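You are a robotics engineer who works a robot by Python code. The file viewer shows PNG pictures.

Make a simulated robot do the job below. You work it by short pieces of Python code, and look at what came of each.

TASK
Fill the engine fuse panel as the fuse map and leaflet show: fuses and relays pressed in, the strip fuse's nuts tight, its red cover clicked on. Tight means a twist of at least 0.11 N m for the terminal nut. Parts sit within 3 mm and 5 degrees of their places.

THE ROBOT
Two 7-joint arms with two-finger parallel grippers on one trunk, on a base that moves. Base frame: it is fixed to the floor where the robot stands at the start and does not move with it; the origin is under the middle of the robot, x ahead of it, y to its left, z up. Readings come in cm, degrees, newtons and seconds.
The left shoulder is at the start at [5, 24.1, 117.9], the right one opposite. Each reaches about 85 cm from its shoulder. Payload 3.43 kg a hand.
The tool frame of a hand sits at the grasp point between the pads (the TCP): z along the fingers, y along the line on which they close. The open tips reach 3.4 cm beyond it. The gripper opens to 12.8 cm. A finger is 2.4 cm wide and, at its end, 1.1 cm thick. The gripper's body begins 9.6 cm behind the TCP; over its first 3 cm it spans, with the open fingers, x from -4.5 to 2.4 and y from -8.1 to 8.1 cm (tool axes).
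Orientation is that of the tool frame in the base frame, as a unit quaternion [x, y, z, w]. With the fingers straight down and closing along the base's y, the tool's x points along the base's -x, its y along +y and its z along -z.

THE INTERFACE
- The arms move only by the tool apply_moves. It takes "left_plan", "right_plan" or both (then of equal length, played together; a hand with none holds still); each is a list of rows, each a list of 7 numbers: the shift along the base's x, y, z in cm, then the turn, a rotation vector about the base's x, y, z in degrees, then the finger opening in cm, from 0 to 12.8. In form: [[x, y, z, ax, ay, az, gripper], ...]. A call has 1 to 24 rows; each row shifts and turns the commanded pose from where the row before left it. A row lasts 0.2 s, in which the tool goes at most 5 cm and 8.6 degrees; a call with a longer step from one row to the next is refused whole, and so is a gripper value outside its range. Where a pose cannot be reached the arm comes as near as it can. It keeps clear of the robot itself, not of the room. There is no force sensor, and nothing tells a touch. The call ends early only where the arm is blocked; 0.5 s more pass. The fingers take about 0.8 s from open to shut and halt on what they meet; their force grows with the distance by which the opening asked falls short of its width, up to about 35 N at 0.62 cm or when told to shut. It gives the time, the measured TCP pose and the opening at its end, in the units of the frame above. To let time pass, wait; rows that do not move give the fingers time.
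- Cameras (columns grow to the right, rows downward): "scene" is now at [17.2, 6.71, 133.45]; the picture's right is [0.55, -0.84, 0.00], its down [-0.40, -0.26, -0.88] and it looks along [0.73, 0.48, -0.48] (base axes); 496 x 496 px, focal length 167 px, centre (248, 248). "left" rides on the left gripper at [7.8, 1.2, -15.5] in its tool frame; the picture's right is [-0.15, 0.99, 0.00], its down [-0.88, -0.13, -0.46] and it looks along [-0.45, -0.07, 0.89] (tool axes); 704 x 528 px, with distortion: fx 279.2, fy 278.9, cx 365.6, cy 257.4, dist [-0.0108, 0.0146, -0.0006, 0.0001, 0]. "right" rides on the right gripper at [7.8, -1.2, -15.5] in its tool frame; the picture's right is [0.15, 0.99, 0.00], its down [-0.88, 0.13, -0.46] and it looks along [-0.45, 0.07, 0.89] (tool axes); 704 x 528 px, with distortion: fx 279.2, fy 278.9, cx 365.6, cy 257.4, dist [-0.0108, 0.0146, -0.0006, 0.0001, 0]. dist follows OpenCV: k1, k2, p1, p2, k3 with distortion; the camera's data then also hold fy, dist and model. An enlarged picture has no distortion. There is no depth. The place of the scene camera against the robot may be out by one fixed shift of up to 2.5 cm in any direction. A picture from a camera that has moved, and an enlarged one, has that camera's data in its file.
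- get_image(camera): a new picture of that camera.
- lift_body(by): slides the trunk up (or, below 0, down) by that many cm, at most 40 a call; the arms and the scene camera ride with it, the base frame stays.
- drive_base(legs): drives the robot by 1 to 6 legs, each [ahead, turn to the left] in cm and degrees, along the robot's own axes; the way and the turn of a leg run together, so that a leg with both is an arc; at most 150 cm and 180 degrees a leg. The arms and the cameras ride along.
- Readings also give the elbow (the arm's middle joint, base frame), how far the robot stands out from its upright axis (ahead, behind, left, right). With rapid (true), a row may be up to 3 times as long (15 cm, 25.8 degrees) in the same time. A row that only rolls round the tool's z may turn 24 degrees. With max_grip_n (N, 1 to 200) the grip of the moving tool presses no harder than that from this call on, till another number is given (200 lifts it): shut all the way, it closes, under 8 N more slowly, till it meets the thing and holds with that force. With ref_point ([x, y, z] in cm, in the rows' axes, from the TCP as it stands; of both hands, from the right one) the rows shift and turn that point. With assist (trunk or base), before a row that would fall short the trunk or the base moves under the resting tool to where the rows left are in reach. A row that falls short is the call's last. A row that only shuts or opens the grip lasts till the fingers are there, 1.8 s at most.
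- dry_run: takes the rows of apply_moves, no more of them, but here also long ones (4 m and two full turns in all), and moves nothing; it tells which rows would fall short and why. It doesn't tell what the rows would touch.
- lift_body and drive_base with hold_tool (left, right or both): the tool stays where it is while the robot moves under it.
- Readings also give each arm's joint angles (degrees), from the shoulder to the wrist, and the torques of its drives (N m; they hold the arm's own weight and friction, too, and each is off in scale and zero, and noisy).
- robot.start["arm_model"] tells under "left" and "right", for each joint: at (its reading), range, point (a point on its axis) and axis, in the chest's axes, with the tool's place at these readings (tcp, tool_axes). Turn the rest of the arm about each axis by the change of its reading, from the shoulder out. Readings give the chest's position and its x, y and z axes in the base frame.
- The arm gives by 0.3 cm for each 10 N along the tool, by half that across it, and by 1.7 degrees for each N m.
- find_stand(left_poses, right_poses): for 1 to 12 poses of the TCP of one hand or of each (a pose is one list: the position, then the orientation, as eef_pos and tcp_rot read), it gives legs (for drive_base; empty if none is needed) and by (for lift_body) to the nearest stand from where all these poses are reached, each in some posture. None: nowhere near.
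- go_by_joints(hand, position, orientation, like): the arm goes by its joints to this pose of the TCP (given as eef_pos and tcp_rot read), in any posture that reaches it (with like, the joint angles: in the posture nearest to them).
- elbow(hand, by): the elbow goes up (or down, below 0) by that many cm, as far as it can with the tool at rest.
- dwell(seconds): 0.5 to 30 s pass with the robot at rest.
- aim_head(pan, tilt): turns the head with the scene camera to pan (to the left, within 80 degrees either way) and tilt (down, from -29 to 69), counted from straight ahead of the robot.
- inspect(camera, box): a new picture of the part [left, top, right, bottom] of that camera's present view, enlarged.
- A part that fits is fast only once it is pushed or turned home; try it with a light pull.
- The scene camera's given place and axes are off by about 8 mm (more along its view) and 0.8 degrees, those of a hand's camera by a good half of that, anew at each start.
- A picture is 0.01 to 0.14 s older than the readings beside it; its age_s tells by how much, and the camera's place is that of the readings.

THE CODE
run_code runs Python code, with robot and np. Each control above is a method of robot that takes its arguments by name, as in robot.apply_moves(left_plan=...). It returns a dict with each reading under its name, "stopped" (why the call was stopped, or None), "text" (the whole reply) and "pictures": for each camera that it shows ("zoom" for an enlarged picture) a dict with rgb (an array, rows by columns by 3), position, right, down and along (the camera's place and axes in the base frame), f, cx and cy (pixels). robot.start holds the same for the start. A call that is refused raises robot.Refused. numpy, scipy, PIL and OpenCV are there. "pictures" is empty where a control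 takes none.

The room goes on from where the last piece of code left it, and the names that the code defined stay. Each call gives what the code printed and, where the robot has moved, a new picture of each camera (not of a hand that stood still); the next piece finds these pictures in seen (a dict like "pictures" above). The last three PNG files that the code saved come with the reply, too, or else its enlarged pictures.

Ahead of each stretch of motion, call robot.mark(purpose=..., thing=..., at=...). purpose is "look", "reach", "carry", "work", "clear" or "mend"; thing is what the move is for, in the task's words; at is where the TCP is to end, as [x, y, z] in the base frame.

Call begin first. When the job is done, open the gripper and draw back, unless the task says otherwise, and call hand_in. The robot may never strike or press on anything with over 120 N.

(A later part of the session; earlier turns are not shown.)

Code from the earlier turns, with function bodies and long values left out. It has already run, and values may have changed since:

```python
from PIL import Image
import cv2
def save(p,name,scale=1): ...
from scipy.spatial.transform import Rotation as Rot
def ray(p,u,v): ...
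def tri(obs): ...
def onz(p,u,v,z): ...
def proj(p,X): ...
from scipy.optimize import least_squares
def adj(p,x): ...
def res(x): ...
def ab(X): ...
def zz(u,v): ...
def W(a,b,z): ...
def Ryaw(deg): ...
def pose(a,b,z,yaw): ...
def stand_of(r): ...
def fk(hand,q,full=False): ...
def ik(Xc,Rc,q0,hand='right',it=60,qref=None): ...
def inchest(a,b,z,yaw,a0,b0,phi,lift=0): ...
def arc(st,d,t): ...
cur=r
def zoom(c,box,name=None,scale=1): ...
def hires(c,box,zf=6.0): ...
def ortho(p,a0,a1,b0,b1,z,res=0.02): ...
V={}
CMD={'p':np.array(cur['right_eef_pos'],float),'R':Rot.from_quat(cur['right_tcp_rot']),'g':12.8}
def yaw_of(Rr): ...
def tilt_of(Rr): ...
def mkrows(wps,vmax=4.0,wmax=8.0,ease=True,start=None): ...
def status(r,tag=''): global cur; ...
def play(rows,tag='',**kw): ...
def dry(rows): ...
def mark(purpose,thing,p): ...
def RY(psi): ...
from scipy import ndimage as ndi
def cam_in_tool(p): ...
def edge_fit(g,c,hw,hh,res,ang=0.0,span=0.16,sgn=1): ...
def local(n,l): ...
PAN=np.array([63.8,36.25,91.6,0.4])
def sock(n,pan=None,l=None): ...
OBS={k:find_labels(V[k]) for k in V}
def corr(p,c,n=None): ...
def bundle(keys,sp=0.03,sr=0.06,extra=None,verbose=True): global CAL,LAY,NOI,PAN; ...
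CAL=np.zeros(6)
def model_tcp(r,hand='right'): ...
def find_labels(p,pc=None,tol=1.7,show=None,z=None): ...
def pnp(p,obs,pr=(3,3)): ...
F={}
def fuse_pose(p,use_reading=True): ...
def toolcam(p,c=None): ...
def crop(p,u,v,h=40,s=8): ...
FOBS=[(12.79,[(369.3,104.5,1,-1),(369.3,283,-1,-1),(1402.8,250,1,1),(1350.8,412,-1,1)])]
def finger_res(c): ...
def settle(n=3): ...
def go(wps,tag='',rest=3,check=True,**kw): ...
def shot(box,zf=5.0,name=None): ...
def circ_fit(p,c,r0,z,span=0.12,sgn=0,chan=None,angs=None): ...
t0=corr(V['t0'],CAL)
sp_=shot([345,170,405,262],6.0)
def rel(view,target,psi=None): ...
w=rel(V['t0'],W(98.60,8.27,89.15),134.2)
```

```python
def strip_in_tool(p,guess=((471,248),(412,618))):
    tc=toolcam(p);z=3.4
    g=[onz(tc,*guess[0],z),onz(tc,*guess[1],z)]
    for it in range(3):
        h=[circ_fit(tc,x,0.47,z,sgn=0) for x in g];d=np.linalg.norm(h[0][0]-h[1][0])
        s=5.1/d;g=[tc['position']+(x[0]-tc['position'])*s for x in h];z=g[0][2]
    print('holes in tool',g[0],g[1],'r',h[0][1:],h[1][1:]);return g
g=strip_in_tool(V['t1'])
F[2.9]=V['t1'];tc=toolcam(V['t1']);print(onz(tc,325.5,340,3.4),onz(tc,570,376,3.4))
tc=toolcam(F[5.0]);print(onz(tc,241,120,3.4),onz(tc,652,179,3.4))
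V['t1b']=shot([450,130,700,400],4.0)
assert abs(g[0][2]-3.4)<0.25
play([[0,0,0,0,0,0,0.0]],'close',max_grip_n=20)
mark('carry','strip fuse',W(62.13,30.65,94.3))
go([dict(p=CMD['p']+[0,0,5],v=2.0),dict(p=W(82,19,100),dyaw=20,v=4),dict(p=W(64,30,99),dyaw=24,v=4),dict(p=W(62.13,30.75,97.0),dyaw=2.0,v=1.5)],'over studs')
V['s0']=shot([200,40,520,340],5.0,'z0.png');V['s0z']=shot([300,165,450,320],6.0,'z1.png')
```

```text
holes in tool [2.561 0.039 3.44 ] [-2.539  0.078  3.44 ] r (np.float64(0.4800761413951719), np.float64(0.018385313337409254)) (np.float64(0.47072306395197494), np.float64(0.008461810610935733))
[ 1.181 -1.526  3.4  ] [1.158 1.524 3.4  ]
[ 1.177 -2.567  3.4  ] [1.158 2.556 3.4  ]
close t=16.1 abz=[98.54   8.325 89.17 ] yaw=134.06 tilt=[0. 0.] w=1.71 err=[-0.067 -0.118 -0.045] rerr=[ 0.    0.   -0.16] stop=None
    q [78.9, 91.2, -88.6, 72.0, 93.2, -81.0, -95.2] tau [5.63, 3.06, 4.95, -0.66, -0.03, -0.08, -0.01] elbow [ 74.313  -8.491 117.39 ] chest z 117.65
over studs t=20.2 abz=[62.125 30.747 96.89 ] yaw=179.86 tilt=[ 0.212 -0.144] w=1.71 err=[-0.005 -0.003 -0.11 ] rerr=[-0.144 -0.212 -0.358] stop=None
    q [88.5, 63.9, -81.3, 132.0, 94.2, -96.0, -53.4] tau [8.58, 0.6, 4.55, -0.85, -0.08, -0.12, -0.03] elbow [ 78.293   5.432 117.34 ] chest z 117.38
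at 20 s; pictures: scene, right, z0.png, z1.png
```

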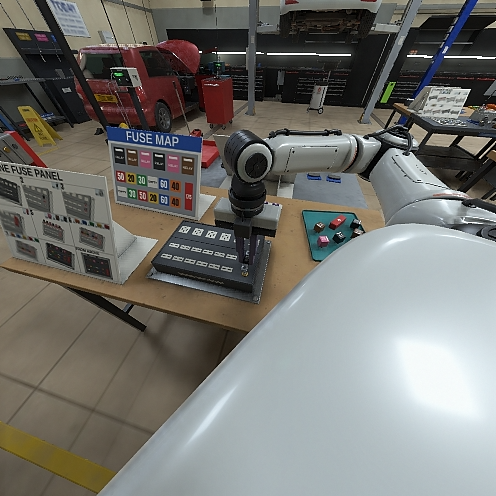

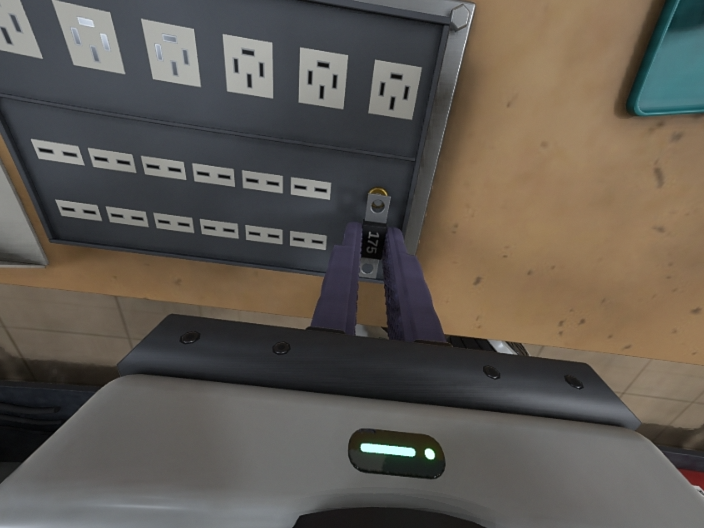

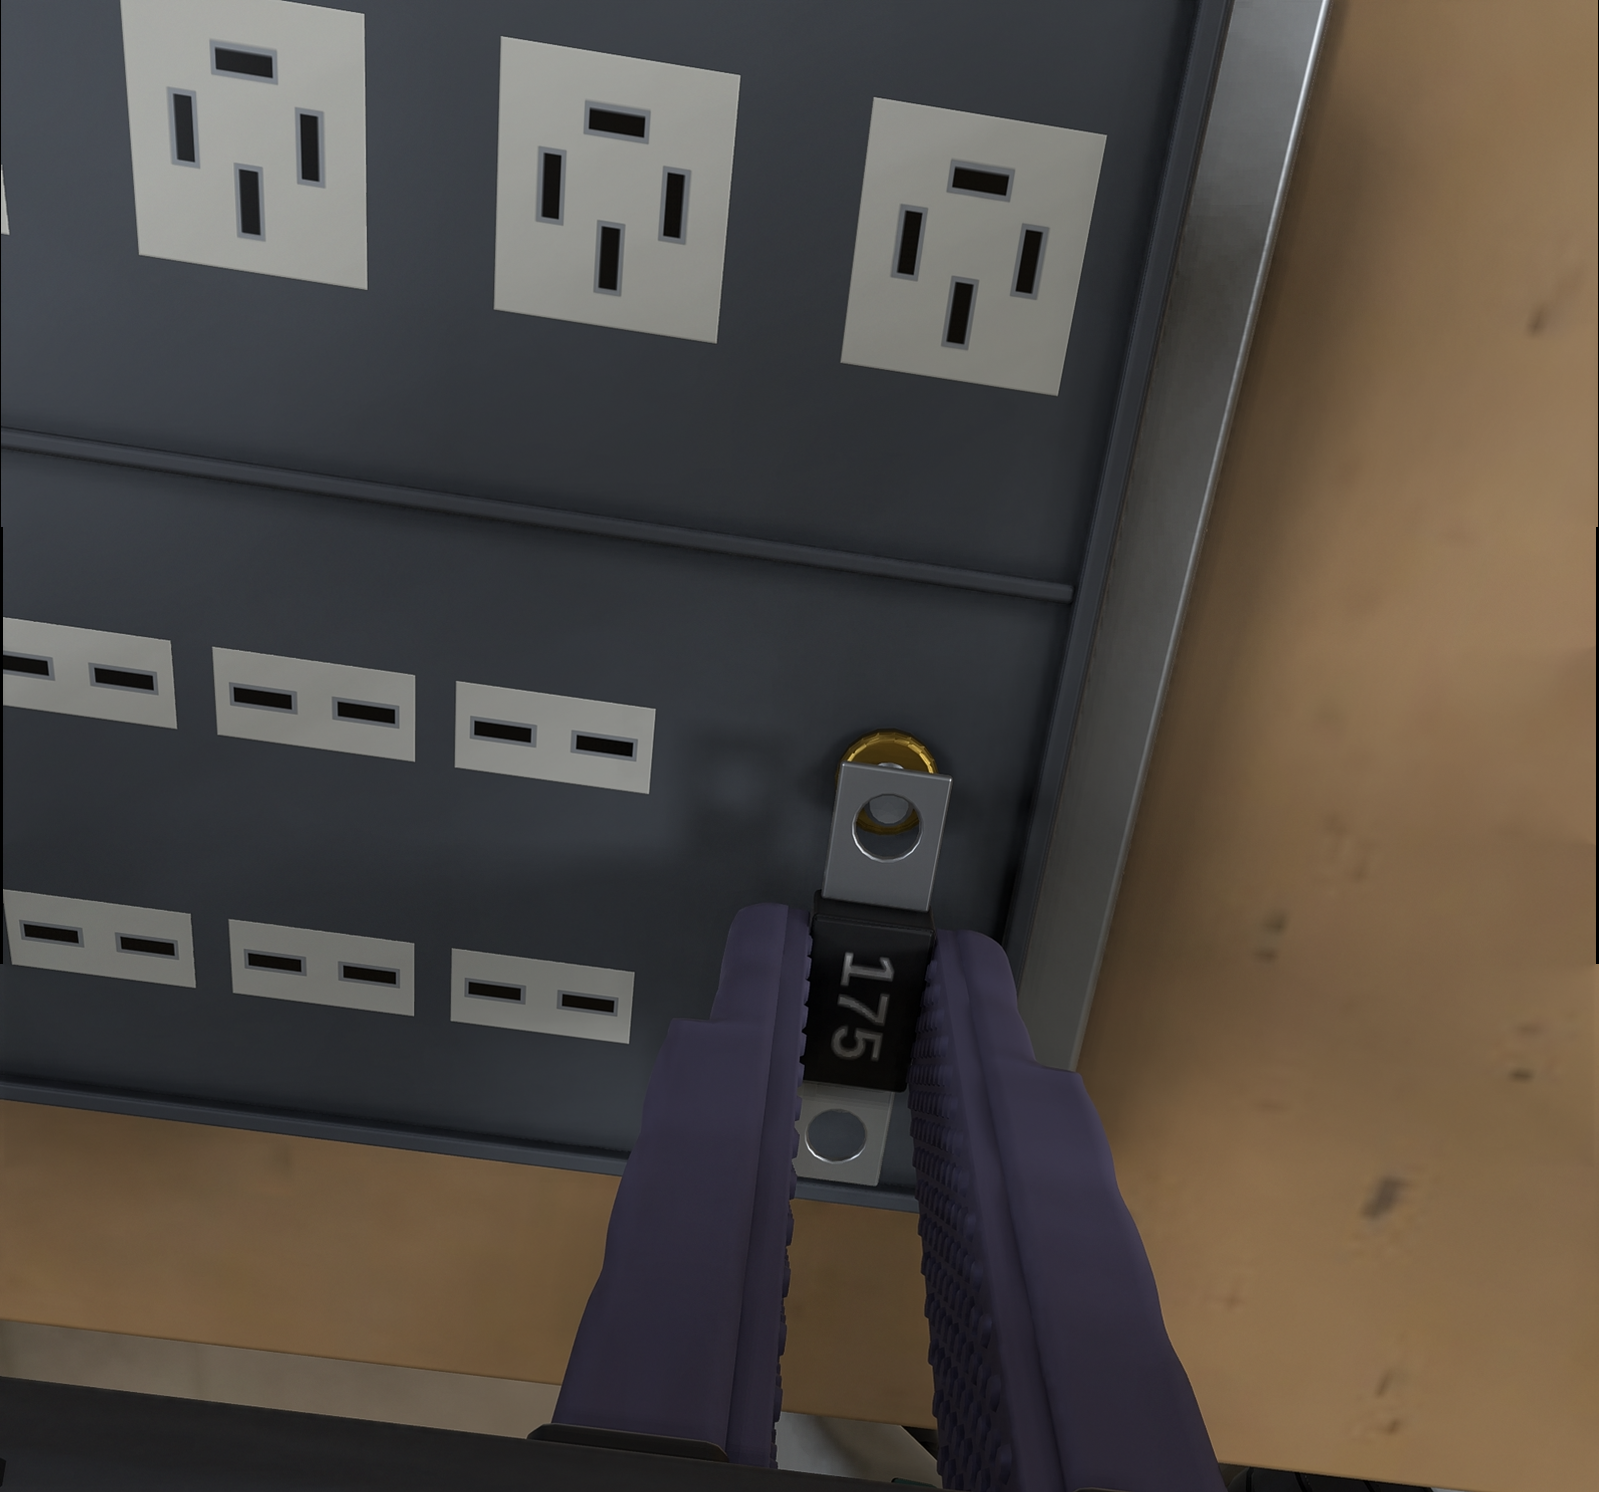

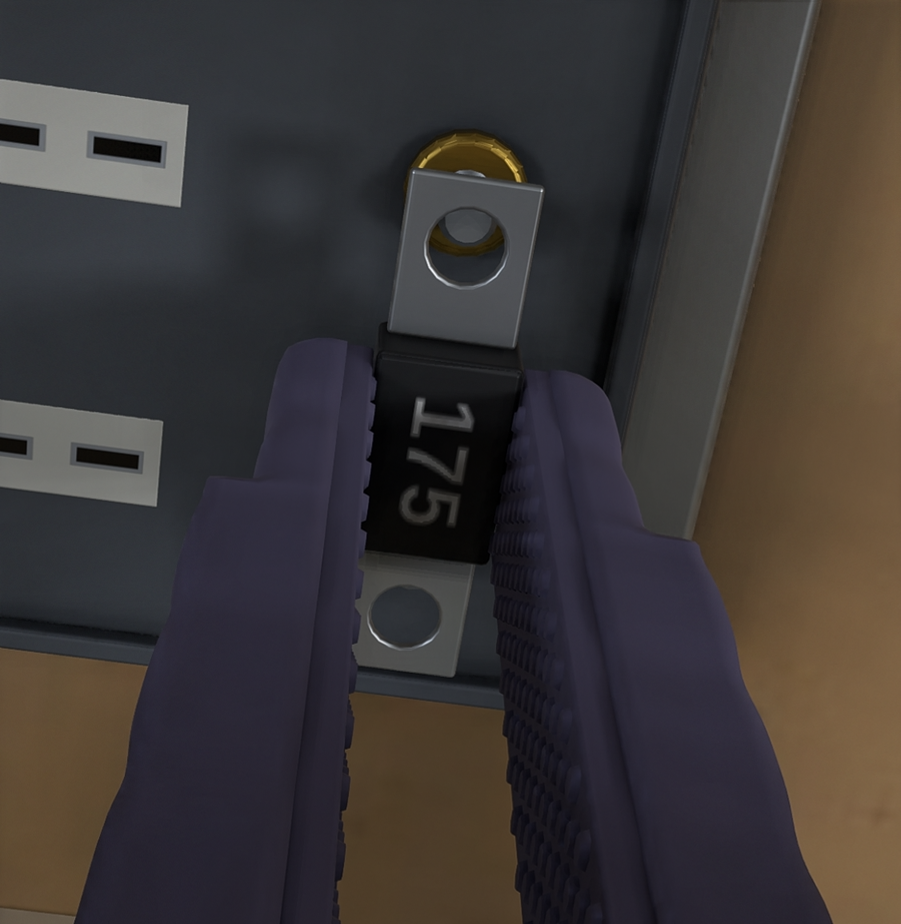

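```python
FOBS+= [(2.9,[(325.5,339,1,-1),(570,375,1,1)]),(5.0,[(241,119,1,-1),(652,178,1,1)])]
DEL=0.085
V['s0']=shot([20,0,440,260],4.0)
OBS['s0']=find_labels(V['s0']);print(list(OBS['s0']))
KEYS=['vs','v0','v1','v2','s0']
bundle(KEYS,sp=0.06,sr=0.08,extra=finger_res);print(finger_res(CAL)*0.025)
def loc(k):
    n,e,q=pnp(V[k],OBS[k],pr=(0.3,0.3));return q,n,e
PC={k:loc(k)[0] for k in KEYS}
def to_pan(X):
    d=ab(X)-PAN[:3];c,s=np.cos(np.radians(PAN[3])),np.sin(np.radians(PAN[3]));return np.array([c*d[0]+s*d[1],-s*d[0]+c*d[1],d[2]])
def from_pan(x): return sock(x[:2])+np.array([0,0,x[2]])
for nm,g0 in(('F',(59.577,30.645)),('B',(64.675,30.647))):
    obs=[]
    for k in('v0','v1','v2','vs'):
        c,r_,e=circ_fit(PC[k],W(*g0,PAN[2]+1.53),0.33,PAN[2]+1.53,span=0.1);obs.append((PC[k],*proj(PC[k],c)[0]));print('  ',k,to_pan(c),r_,e)
    X,e=tri(obs);print(nm,to_pan(X),e)
g=strip_in_tool(V['s0z'],((466,248),(405,617)))
Image.fromarray(ortho(PC['v2'],57.5,67,27.5,34,PAN[2]+1.53,0.012)).save('z0.png')
Image.fromarray(ortho(PC['v0'],57.5,67,27.5,34,PAN[2]+1.53,0.012)).save('z1.png')
```

```text
['r6', 'r5', 'r4', 'r3', 'r2', 'm6', 'm5', 'm3', 'm4', 'm2', 'm1', 'f6', 'f5', 'f4', 'f2', 'f3', 'f1']
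chi2 15.382961323840455 n 212
CAL [ 0.363 -0.188 -0.607  0.825  0.317  0.332] +- [0.023 0.022 0.033 0.046 0.048 0.068]
PAN [64.541 36.057 90.518  0.195] +- [0.033 0.034 0.059 0.071]
{'rp': 4.996, 'fp': 3.847, 'ra': 7.595, 'fa': -4.597, 'rb': -5.446} [0.007 0.005 0.01  0.007 0.009]
   vs 15 [-0.023  0.007 -0.02   0.017  0.025  0.058]
   v0 12 [-0.005 -0.025  0.005 -0.016 -0.004 -0.003]
   v1 18 [ 0.029  0.032 -0.027  0.011  0.021 -0.044]
   v2 18 [0.003 0.003 0.014 0.012 0.008 0.008]
   s0 17 [-0.004 -0.017  0.028  0.057  0.009 -0.007]
[ 0.004 -0.017 -0.013  0.017 -0.011  0.005  0.028 -0.001  0.011 -0.001 -0.013  0.002  0.008  0.    -0.013 -0.009]
   v0 [-4.966 -5.46   1.53 ] 0.2995527890684633 0.0032476800410064233
   v1 [-4.941 -5.448  1.53 ] 0.3728806908227363 0.01865068044513582
   v2 [-4.941 -5.448  1.53 ] 0.36787495665744985 0.009842370903410586
   vs [-4.964 -5.411  1.53 ] 0.3064975407086383 0.010237658403842831
F [-4.955 -5.443  1.53 ] [0.02, 0.01, 0.01, 0.03]
   v0 [ 0.137 -5.459  1.53 ] 0.2973289193968274 0.0037109689412702096
   v1 [ 0.181 -5.464  1.53 ] 0.385835696569786 0.008399245816119366
   v2 [ 0.181 -5.454  1.53 ] 0.3798111894438942 0.013748919635302337
   vs [ 0.149 -5.401  1.53 ] 0.2965461924145722 0.012524434350424551
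B [ 0.161 -5.447  1.528] [0.02, 0.02, 0.02, 0.05]
holes in tool [ 2.61  -0.011  3.341] [-2.49  -0.011  3.341] r (np.float64(0.48316524465836724), np.float64(0.013915458127720659)) (np.float64(0.48396543876659603), np.float64(0.0066314276070406075))
at 20 s; pictures: z0.png, z1.png
```

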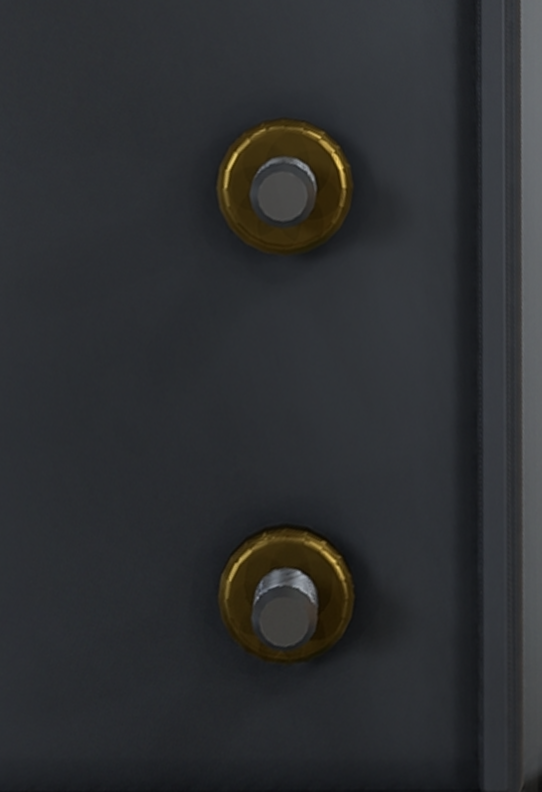

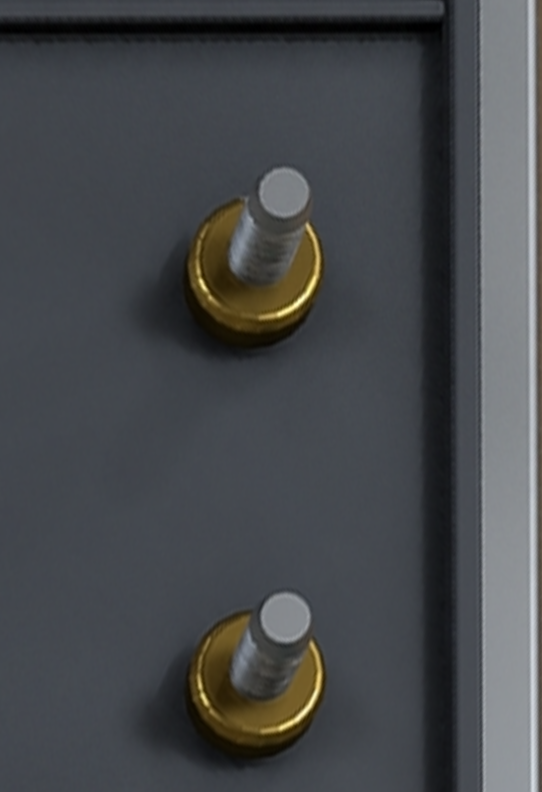

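```python
def bundle(keys,sp=0.06,sr=0.08,extra=finger_res,verbose=True):
    global CAL,PAN,NOI
    def f(x):
        c=x[:6];pan=x[6:10];out=[c[:3]/0.4,c[3:]/0.5]
        for j,k in enumerate(keys):
            n=x[10+6*j:16+6*j];out+=[n[:3]/sp,n[3:]/sr];q=corr(V[k],c,n)
            if OBS[k]: out.append(((proj(q,np.array([sock(m,pan) for m in OBS[k]]))-np.array(list(OBS[k].values())))/(0.0003*V[k]['f'])).ravel())
        if extra: out.append(extra(c))
        return np.concatenate(out)
    o=least_squares(f,np.r_[CAL,PAN,np.zeros(6*len(keys))])
    sd=np.sqrt(np.diag(np.linalg.inv(o.jac.T@o.jac)));x=o.x
    CAL=x[:6];PAN=x[6:10];NOI={k:x[10+6*j:16+6*j] for j,k in enumerate(keys)}
    if verbose: print('chi2',2*o.cost,'n',len(o.fun),'CAL',CAL,'+-',sd[:6],'PAN',PAN,'+-',sd[6:10])
LAY=dict(rp=5.0,fp=3.85,ra=7.6,fa=-4.6,rb=-5.45)
bundle(KEYS)
def true_pose(p,obs=None):
    obs=obs or find_labels(p,tol=0.8)
    n,e,q=pnp(p,obs,pr=(0.3,0.15));Rt=Rot.from_rotvec(np.radians(n[3:]))*Rot.from_quat(p['rot']);P=p['tcp']+n[:3]
    print(f'   vision: {len(obs)} sockets rms {e:.2f}px tcp(pan)={to_pan(P)} yaw={yaw_of(Rt)-PAN[3]:.2f} tilt={tilt_of(Rt)} true-cmd={ab(P-CMD["p"])} true-read={ab(P-np.array(cur["right_eef_pos"]))}')
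    p['true']=(P,Rt);p['obs']=obs;p['cam']=q
    return P,Rt
STUD={'F':np.array([-4.95,-5.45]),'B':np.array([0.15,-5.45])}
g=strip_in_tool(V['s0z'],((466,248),(405,617)));gc=(g[0]+g[1])/2
P,Rt=true_pose(V['s0'],OBS['s0'])
now=P+Rt.apply(gc);print('strip centre',to_pan(now))
tgt=from_pan([-2.4,-5.45,1.55+0.15+0.25])
go([dict(p=CMD['p']+tgt-now,v=0.5)],'above studs',rest=4)
V['s1']=shot([20,0,440,260],4.0);V['s1z']=shot([300,165,450,320],6.0,'z1.png')
P,Rt=true_pose(V['s1']);print([to_pan(P+Rt.apply(x)) for x in g])
```

```text
chi2 17.08415937882065 n 212 CAL [ 0.367 -0.191 -0.607  0.818  0.309  0.333] +- [0.021 0.02  0.033 0.042 0.043 0.066] PAN [64.546 36.065 90.498  0.193] +- [0.03  0.032 0.045 0.067]
holes in tool [ 2.611 -0.012  3.339] [-2.489 -0.012  3.339] r (np.float64(0.48317063500869145), np.float64(0.014008883843788955)) (np.float64(0.48365998023265333), np.float64(0.006117165320126433))
   vision: 17 sockets rms 0.04px tcp(pan)=[-2.46  -5.367  6.45 ] yaw=179.70 tilt=[0.166 0.013] true-cmd=[-0.026 -0.061 -0.052] true-read=[-0.021 -0.058  0.058]
strip centre [-2.389 -5.355  3.111]
above studs t=21.7 abz=[62.059 30.62  95.78 ] yaw=179.86 tilt=[ 0.212 -0.144] w=1.71 err=[-0.061 -0.035 -0.059] rerr=[-0.144 -0.212 -0.358] stop=None
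    q [86.9, 64.2, -82.1, 132.5, 92.3, -94.8, -53.3] tau [8.84, 0.24, 4.37, -1.05, -0.03, -0.11, -0.01] elbow [ 78.303   5.544 116.88 ] chest z 117.38
   vision: 15 sockets rms 0.06px tcp(pan)=[-2.522 -5.504  5.327] yaw=179.69 tilt=[ 0.187 -0.011] true-cmd=[-0.078 -0.103 -0.015] true-read=[-0.017 -0.067  0.044]
[array([ 0.099, -5.507,  1.996]), array([-5.001, -5.479,  1.979])]
at 22 s; pictures: scene, right, z1.png
```

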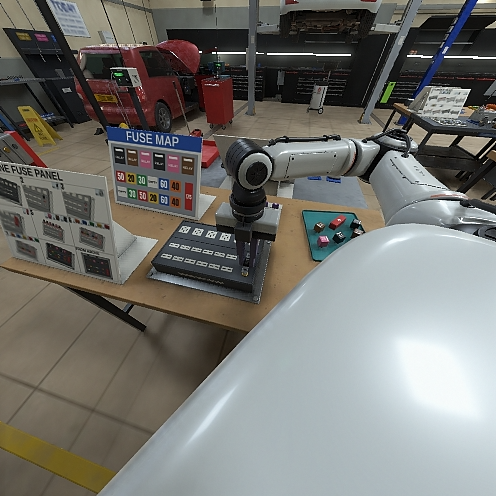

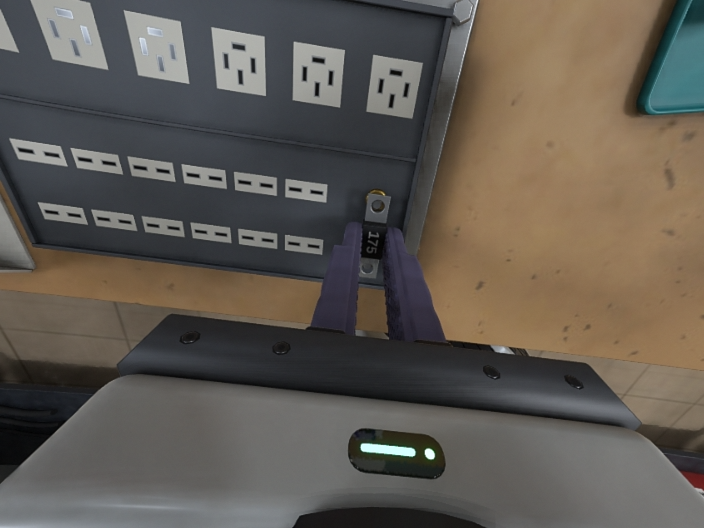

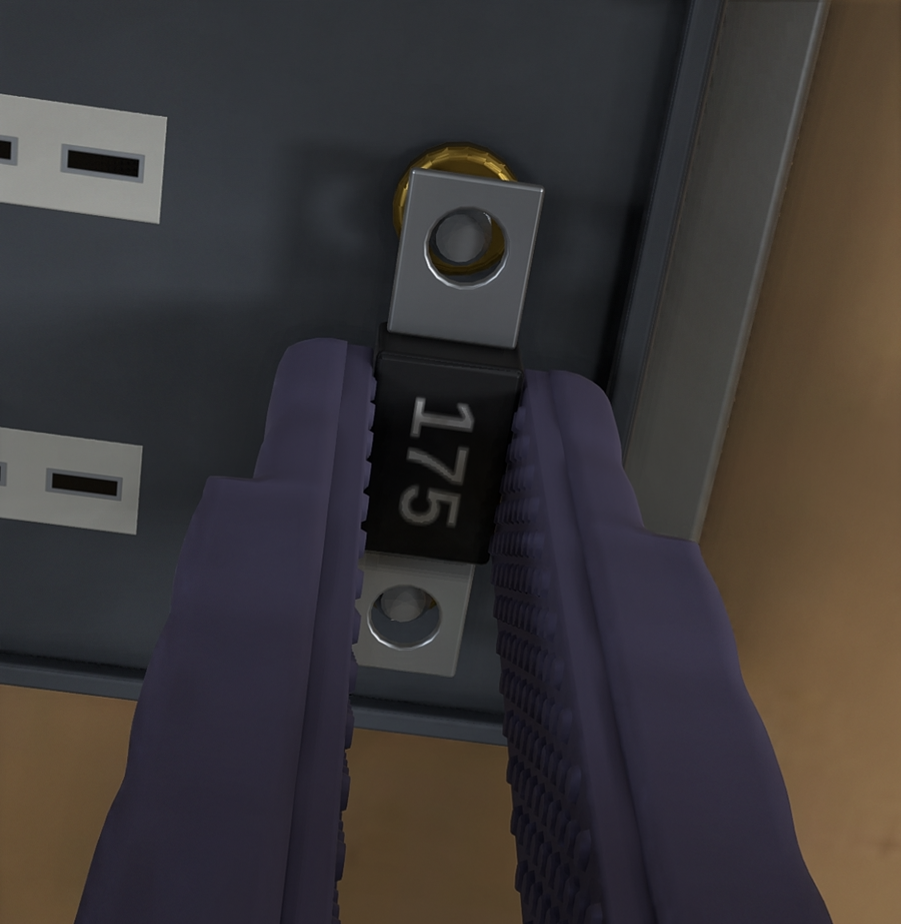

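```python
p0_=CMD['p'].copy()
go([dict(p=p0_+W(0.05,0.04,-0.15),n=1),dict(p=p0_+W(0.05,0.04,-1.6),n=5)],'seat strip',rest=3)
V['s2']=shot([20,0,440,260],4.0);V['s2z']=shot([300,165,450,320],6.0,'z1.png')
P,Rt=true_pose(V['s2']);g2=strip_in_tool(V['s2z'],((466,248),(405,617)));print([to_pan(P+Rt.apply(x)) for x in g])
zs=hires('scene',[215,235,280,295],6.0);save(zs,'z0.png',2)
```

```text
seat strip t=23.6 abz=[62.212 30.61  94.43 ] yaw=179.97 tilt=[0. 0.] w=1.71 err=[ 0.042 -0.086  0.191] rerr=[ 0.     0.    -0.245] stop=None
    q [85.0, 64.4, -83.2, 132.4, 89.9, -93.1, -53.8] tau [7.68, 0.49, 3.19, -0.59, -0.24, 0.14, 0.02] elbow [ 78.453   5.41  116.38 ] chest z 117.39
   vision: 14 sockets rms 0.05px tcp(pan)=[-2.488 -5.473  3.895] yaw=179.74 tilt=[0.013 0.008] true-cmd=[-0.094 -0.112  0.153] true-read=[-0.136 -0.026 -0.038]
holes in tool [2.332 0.016 3.845] [-2.768  0.016  3.845] r (np.float64(0.464966208146615), np.float64(0.030349375779923776)) (np.float64(0.39117518276152813), np.float64(0.01108575826684094))
[array([ 0.123, -5.473,  0.556]), array([-4.977, -5.45 ,  0.555])]
at 24 s; pictures: scene, right, z1.png, z0.png
```

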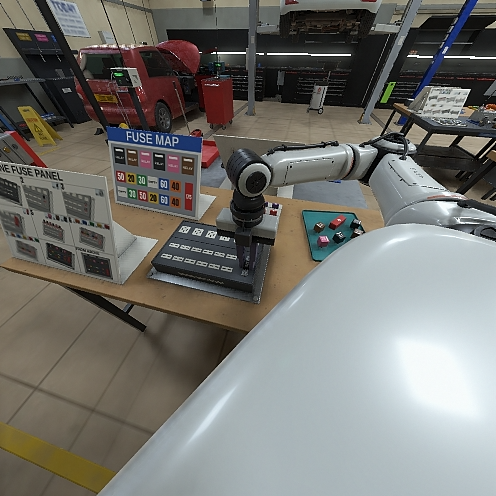

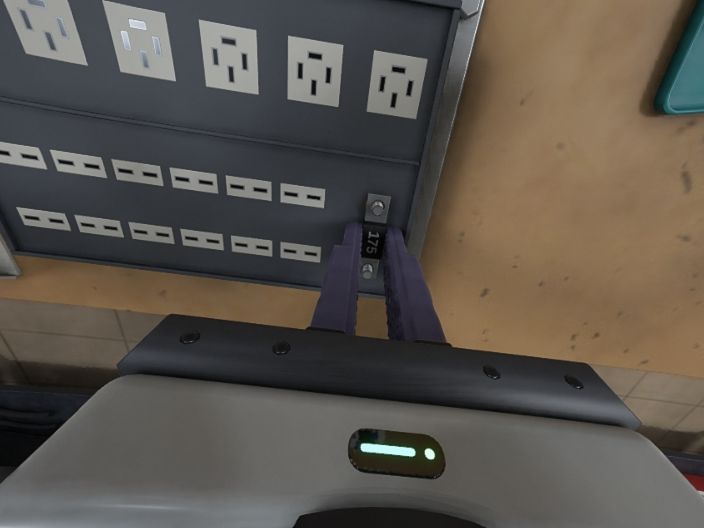

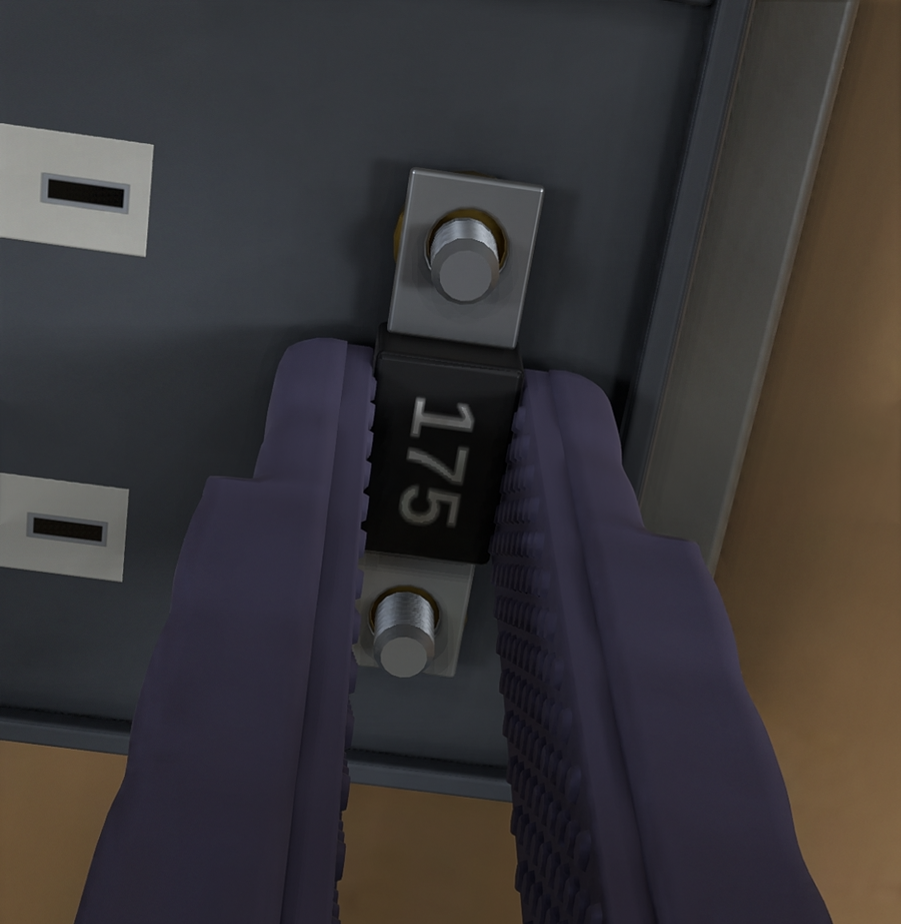

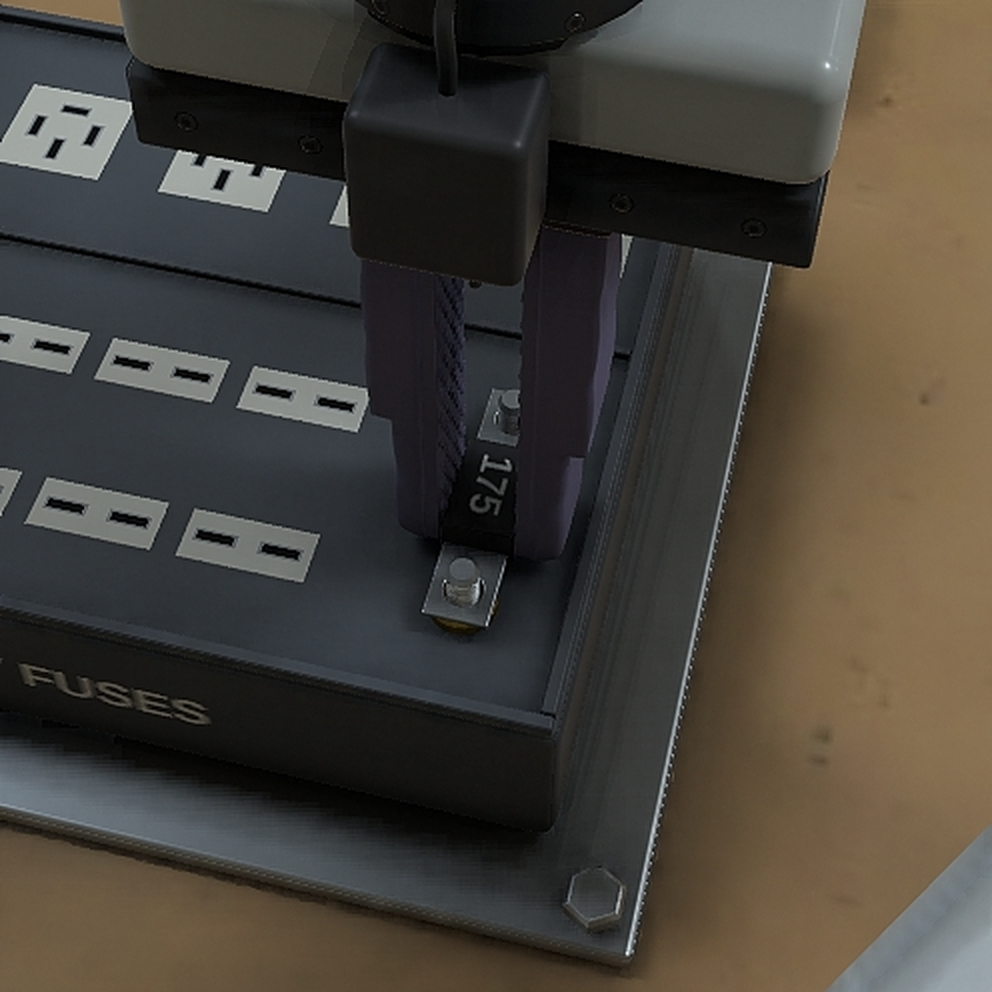

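```python
mark('work','strip fuse',np.array(cur['right_eef_pos']))
go([dict(p=CMD['p']+[0,0,-0.3],n=1)],'press strip',rest=2)
V['s3']=shot([20,0,440,260],4.0);P,Rt=true_pose(V['s3'])
save(V['t1b'],'z0.png')
```

```text
press strip t=24.3 abz=[62.215 30.619 94.41 ] yaw=179.97 tilt=[0.015 0.114] w=1.71 err=[ 0.045 -0.076  0.471] rerr=[ 0.114 -0.015 -0.245] stop=None
    q [84.8, 64.5, -83.1, 132.3, 89.9, -93.0, -54.0] tau [6.0, -0.2, 1.67, -0.09, -0.38, 0.29, 0.02] elbow [ 78.087   5.209 116.36 ] chest z 117.36
   vision: 14 sockets rms 0.04px tcp(pan)=[-2.485 -5.47   3.877] yaw=179.76 tilt=[-0.058  0.044] true-cmd=[-0.09  -0.109  0.436] true-read=[-0.135 -0.033 -0.035]
at 24 s; pictures: scene, z0.png
```

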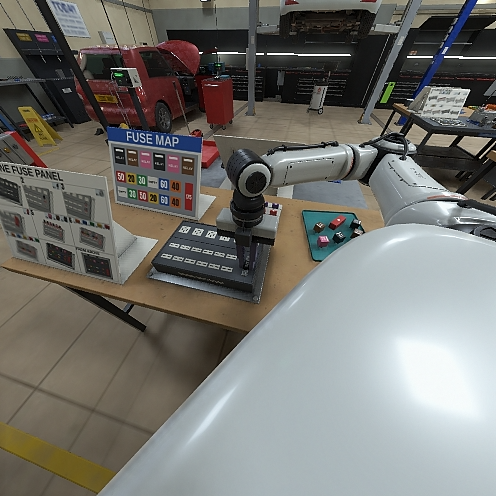

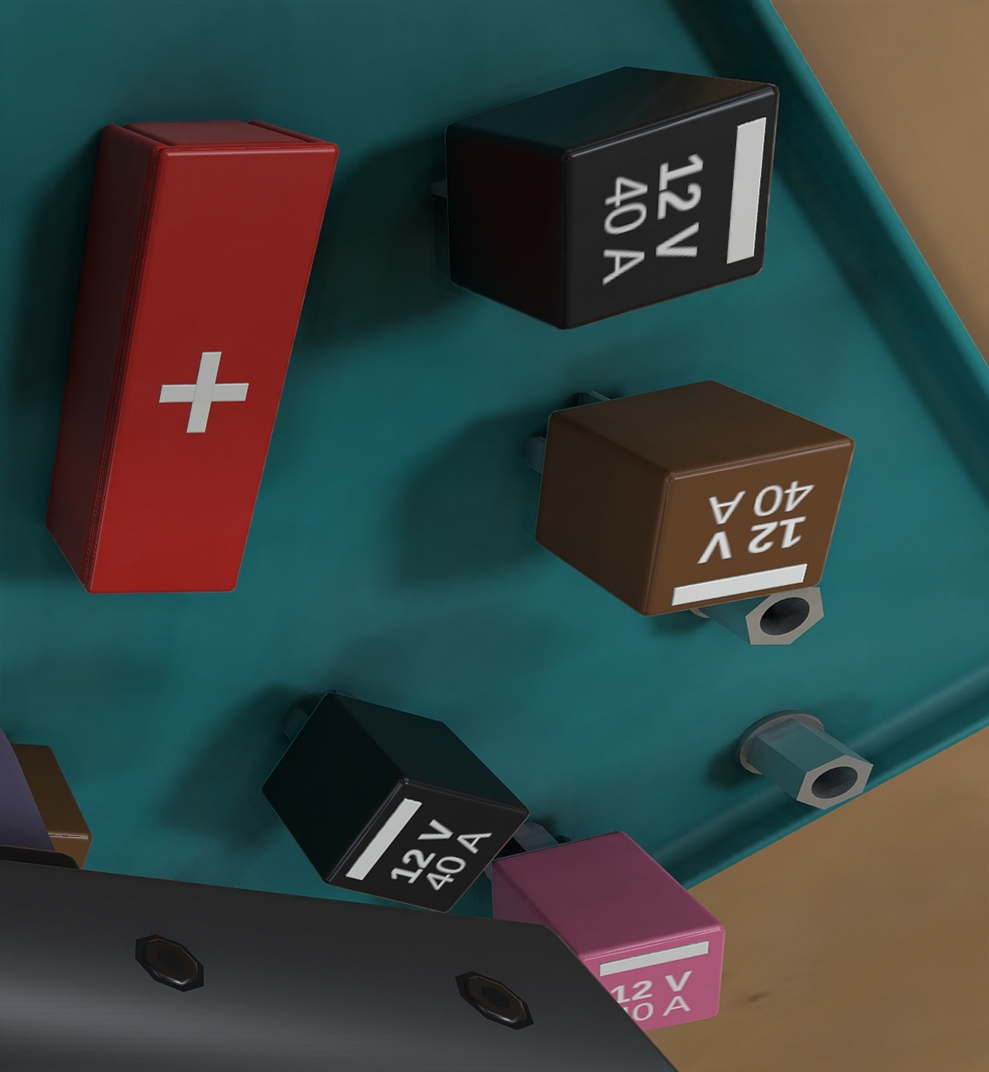

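```python
ta,tb=corr(V['t0b'],CAL),corr(V['t1b'],CAL)
T={'nutA':((855,820),(834,780)),'nutB':((792,643),(785,615)),'cover+':((206,399.5),(204.5,392)),
'blk1 s':((702,143),(765,118)),'blk1 s2':((676,279),(728,264)),'brn s':((653,612),(672,605)),'brn s2':((777,574),(807,564)),'blk2 s':((424,813),(421,801)),'pink s':((716,969),(708,942))}
for k,(a,b) in T.items():
    X,e=tri([(ta,*a),(tb,*b)]);print(k,ab(X),e)
zn=87.2
for nm,c in(('A',[(820,838),(825,808),(859,792),(892,802),(885,832),(850,850)]),('B',[(755,654),(774,623),(814,613),(830,636),(802,673),(763,672)])):
    Q=np.array([ab(onz(ta,u,v,zn)) for u,v in c]);m=Q.mean(0);d=Q-m
    print(nm,m,np.hypot(d[:,0],d[:,1]),np.degrees(np.arctan2(d[:,1],d[:,0]))%60)
Image.fromarray(ortho(ta,74,104,-12,12,87.2,0.025)).save('z0.png')
```

```text
nutA [78.545 -5.911 87.192] [0.02, 0.02]
nutB [83.578 -6.097 87.335] [0.01, 0.01]
cover+ [95.376  0.809 89.023] [0.0, 0.0]
blk1 s [94.836 -6.681 89.675] [0.03, 0.03]
blk1 s2 [93.264 -5.601 89.921] [0.01, 0.01]
brn s [87.876 -3.408 89.809] [0.01, 0.01]
brn s2 [87.302 -5.338 89.75 ] [0.0, 0.0]
blk2 s [86.314  1.346 89.802] [0.01, 0.01]
pink s [79.407 -1.727 89.696] [0.01, 0.01]
A [78.53  -5.885 87.2  ] [0.707 0.785 0.72  0.734 0.769 0.757] [31.581 30.458 37.914 31.806 31.779 36.296]
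B [83.423 -6.091 87.2  ] [0.624 0.667 0.727 0.725 0.755 0.659] [10.965  7.306  6.027  9.625  0.114 55.666]
at 24 s; pictures: z0.png
```

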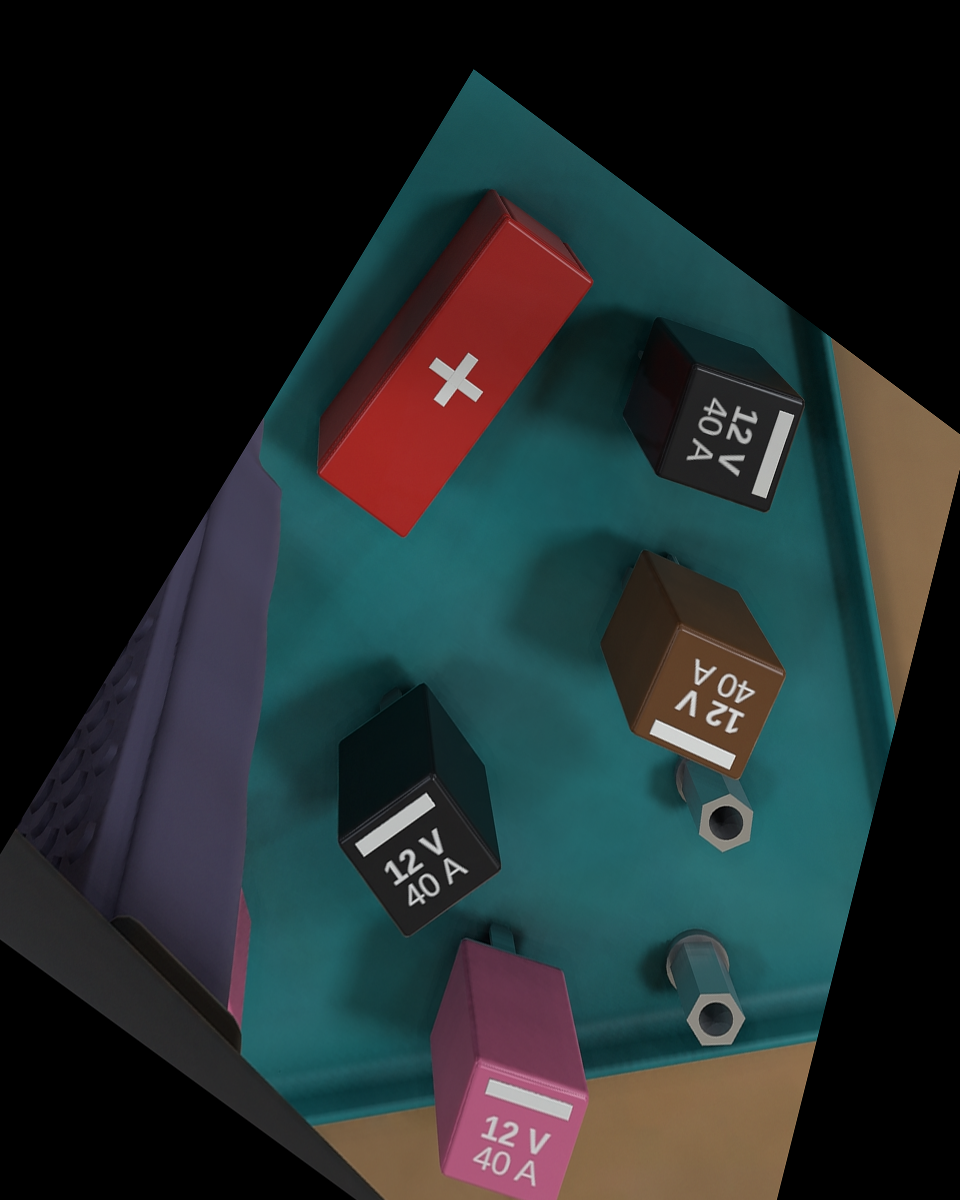

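```python
pr=CMD['p'].copy()
wps=[dict(p=pr+[0,0,0.4],g=2.7,n=1),dict(n=2),dict(p=pr+[0,0,4.5],v=2.1),dict(p=W(77,8,98.5),dyaw=-15,v=4),dict(p=W(78.55,-5.9,96),dyaw=-12.2,g=2.6,v=3.6),dict(p=W(78.55,-5.9,93.3),v=1.5)]
rows=mkrows(wps);print(len(rows));dry(rows)
```

```text
18
dry: every row is in reach
at 24 s; pictures: scene
```

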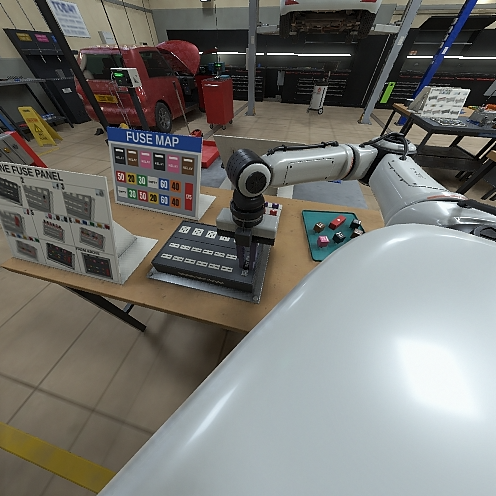

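```python
mark('clear','strip fuse',pr+[0,0,4.5])
play(mkrows(wps[:3]),'release')
mark('reach','terminal nut',W(78.55,-5.9,89.9))
go(wps[3:],'hover nutA')
V['n0']=shot([250,100,500,320],6.0,'z0.png')
```

```text
release t=25.7 abz=[61.978 30.663 98.47 ] yaw=179.97 tilt=[0.015 0.114] w=2.7 err=[-0.192 -0.032  0.031] rerr=[ 0.114 -0.015 -0.245] stop=None
    q [89.3, 63.8, -78.9, 131.7, 96.7, -97.9, -53.3] tau [8.95, -0.28, 4.09, -1.39, -0.03, -0.12, 0.04] elbow [ 78.53    5.389 117.54 ] chest z 117.34
hover nutA t=29.0 abz=[78.536 -5.804 93.2  ] yaw=152.87 tilt=[ 0.024 -0.255] w=2.6 err=[-0.014  0.096 -0.1  ] rerr=[-0.255 -0.024 -0.153] stop=None
    q [90.0, 138.6, -91.8, 120.6, 88.9, -88.6, -112.6] tau [-3.99, 0.17, 5.16, -0.04, -0.01, -0.1, 0.03] elbow [ 54.352 -23.606 117.92 ] chest z 117.86
at 29 s; pictures: scene, right, z0.png
```

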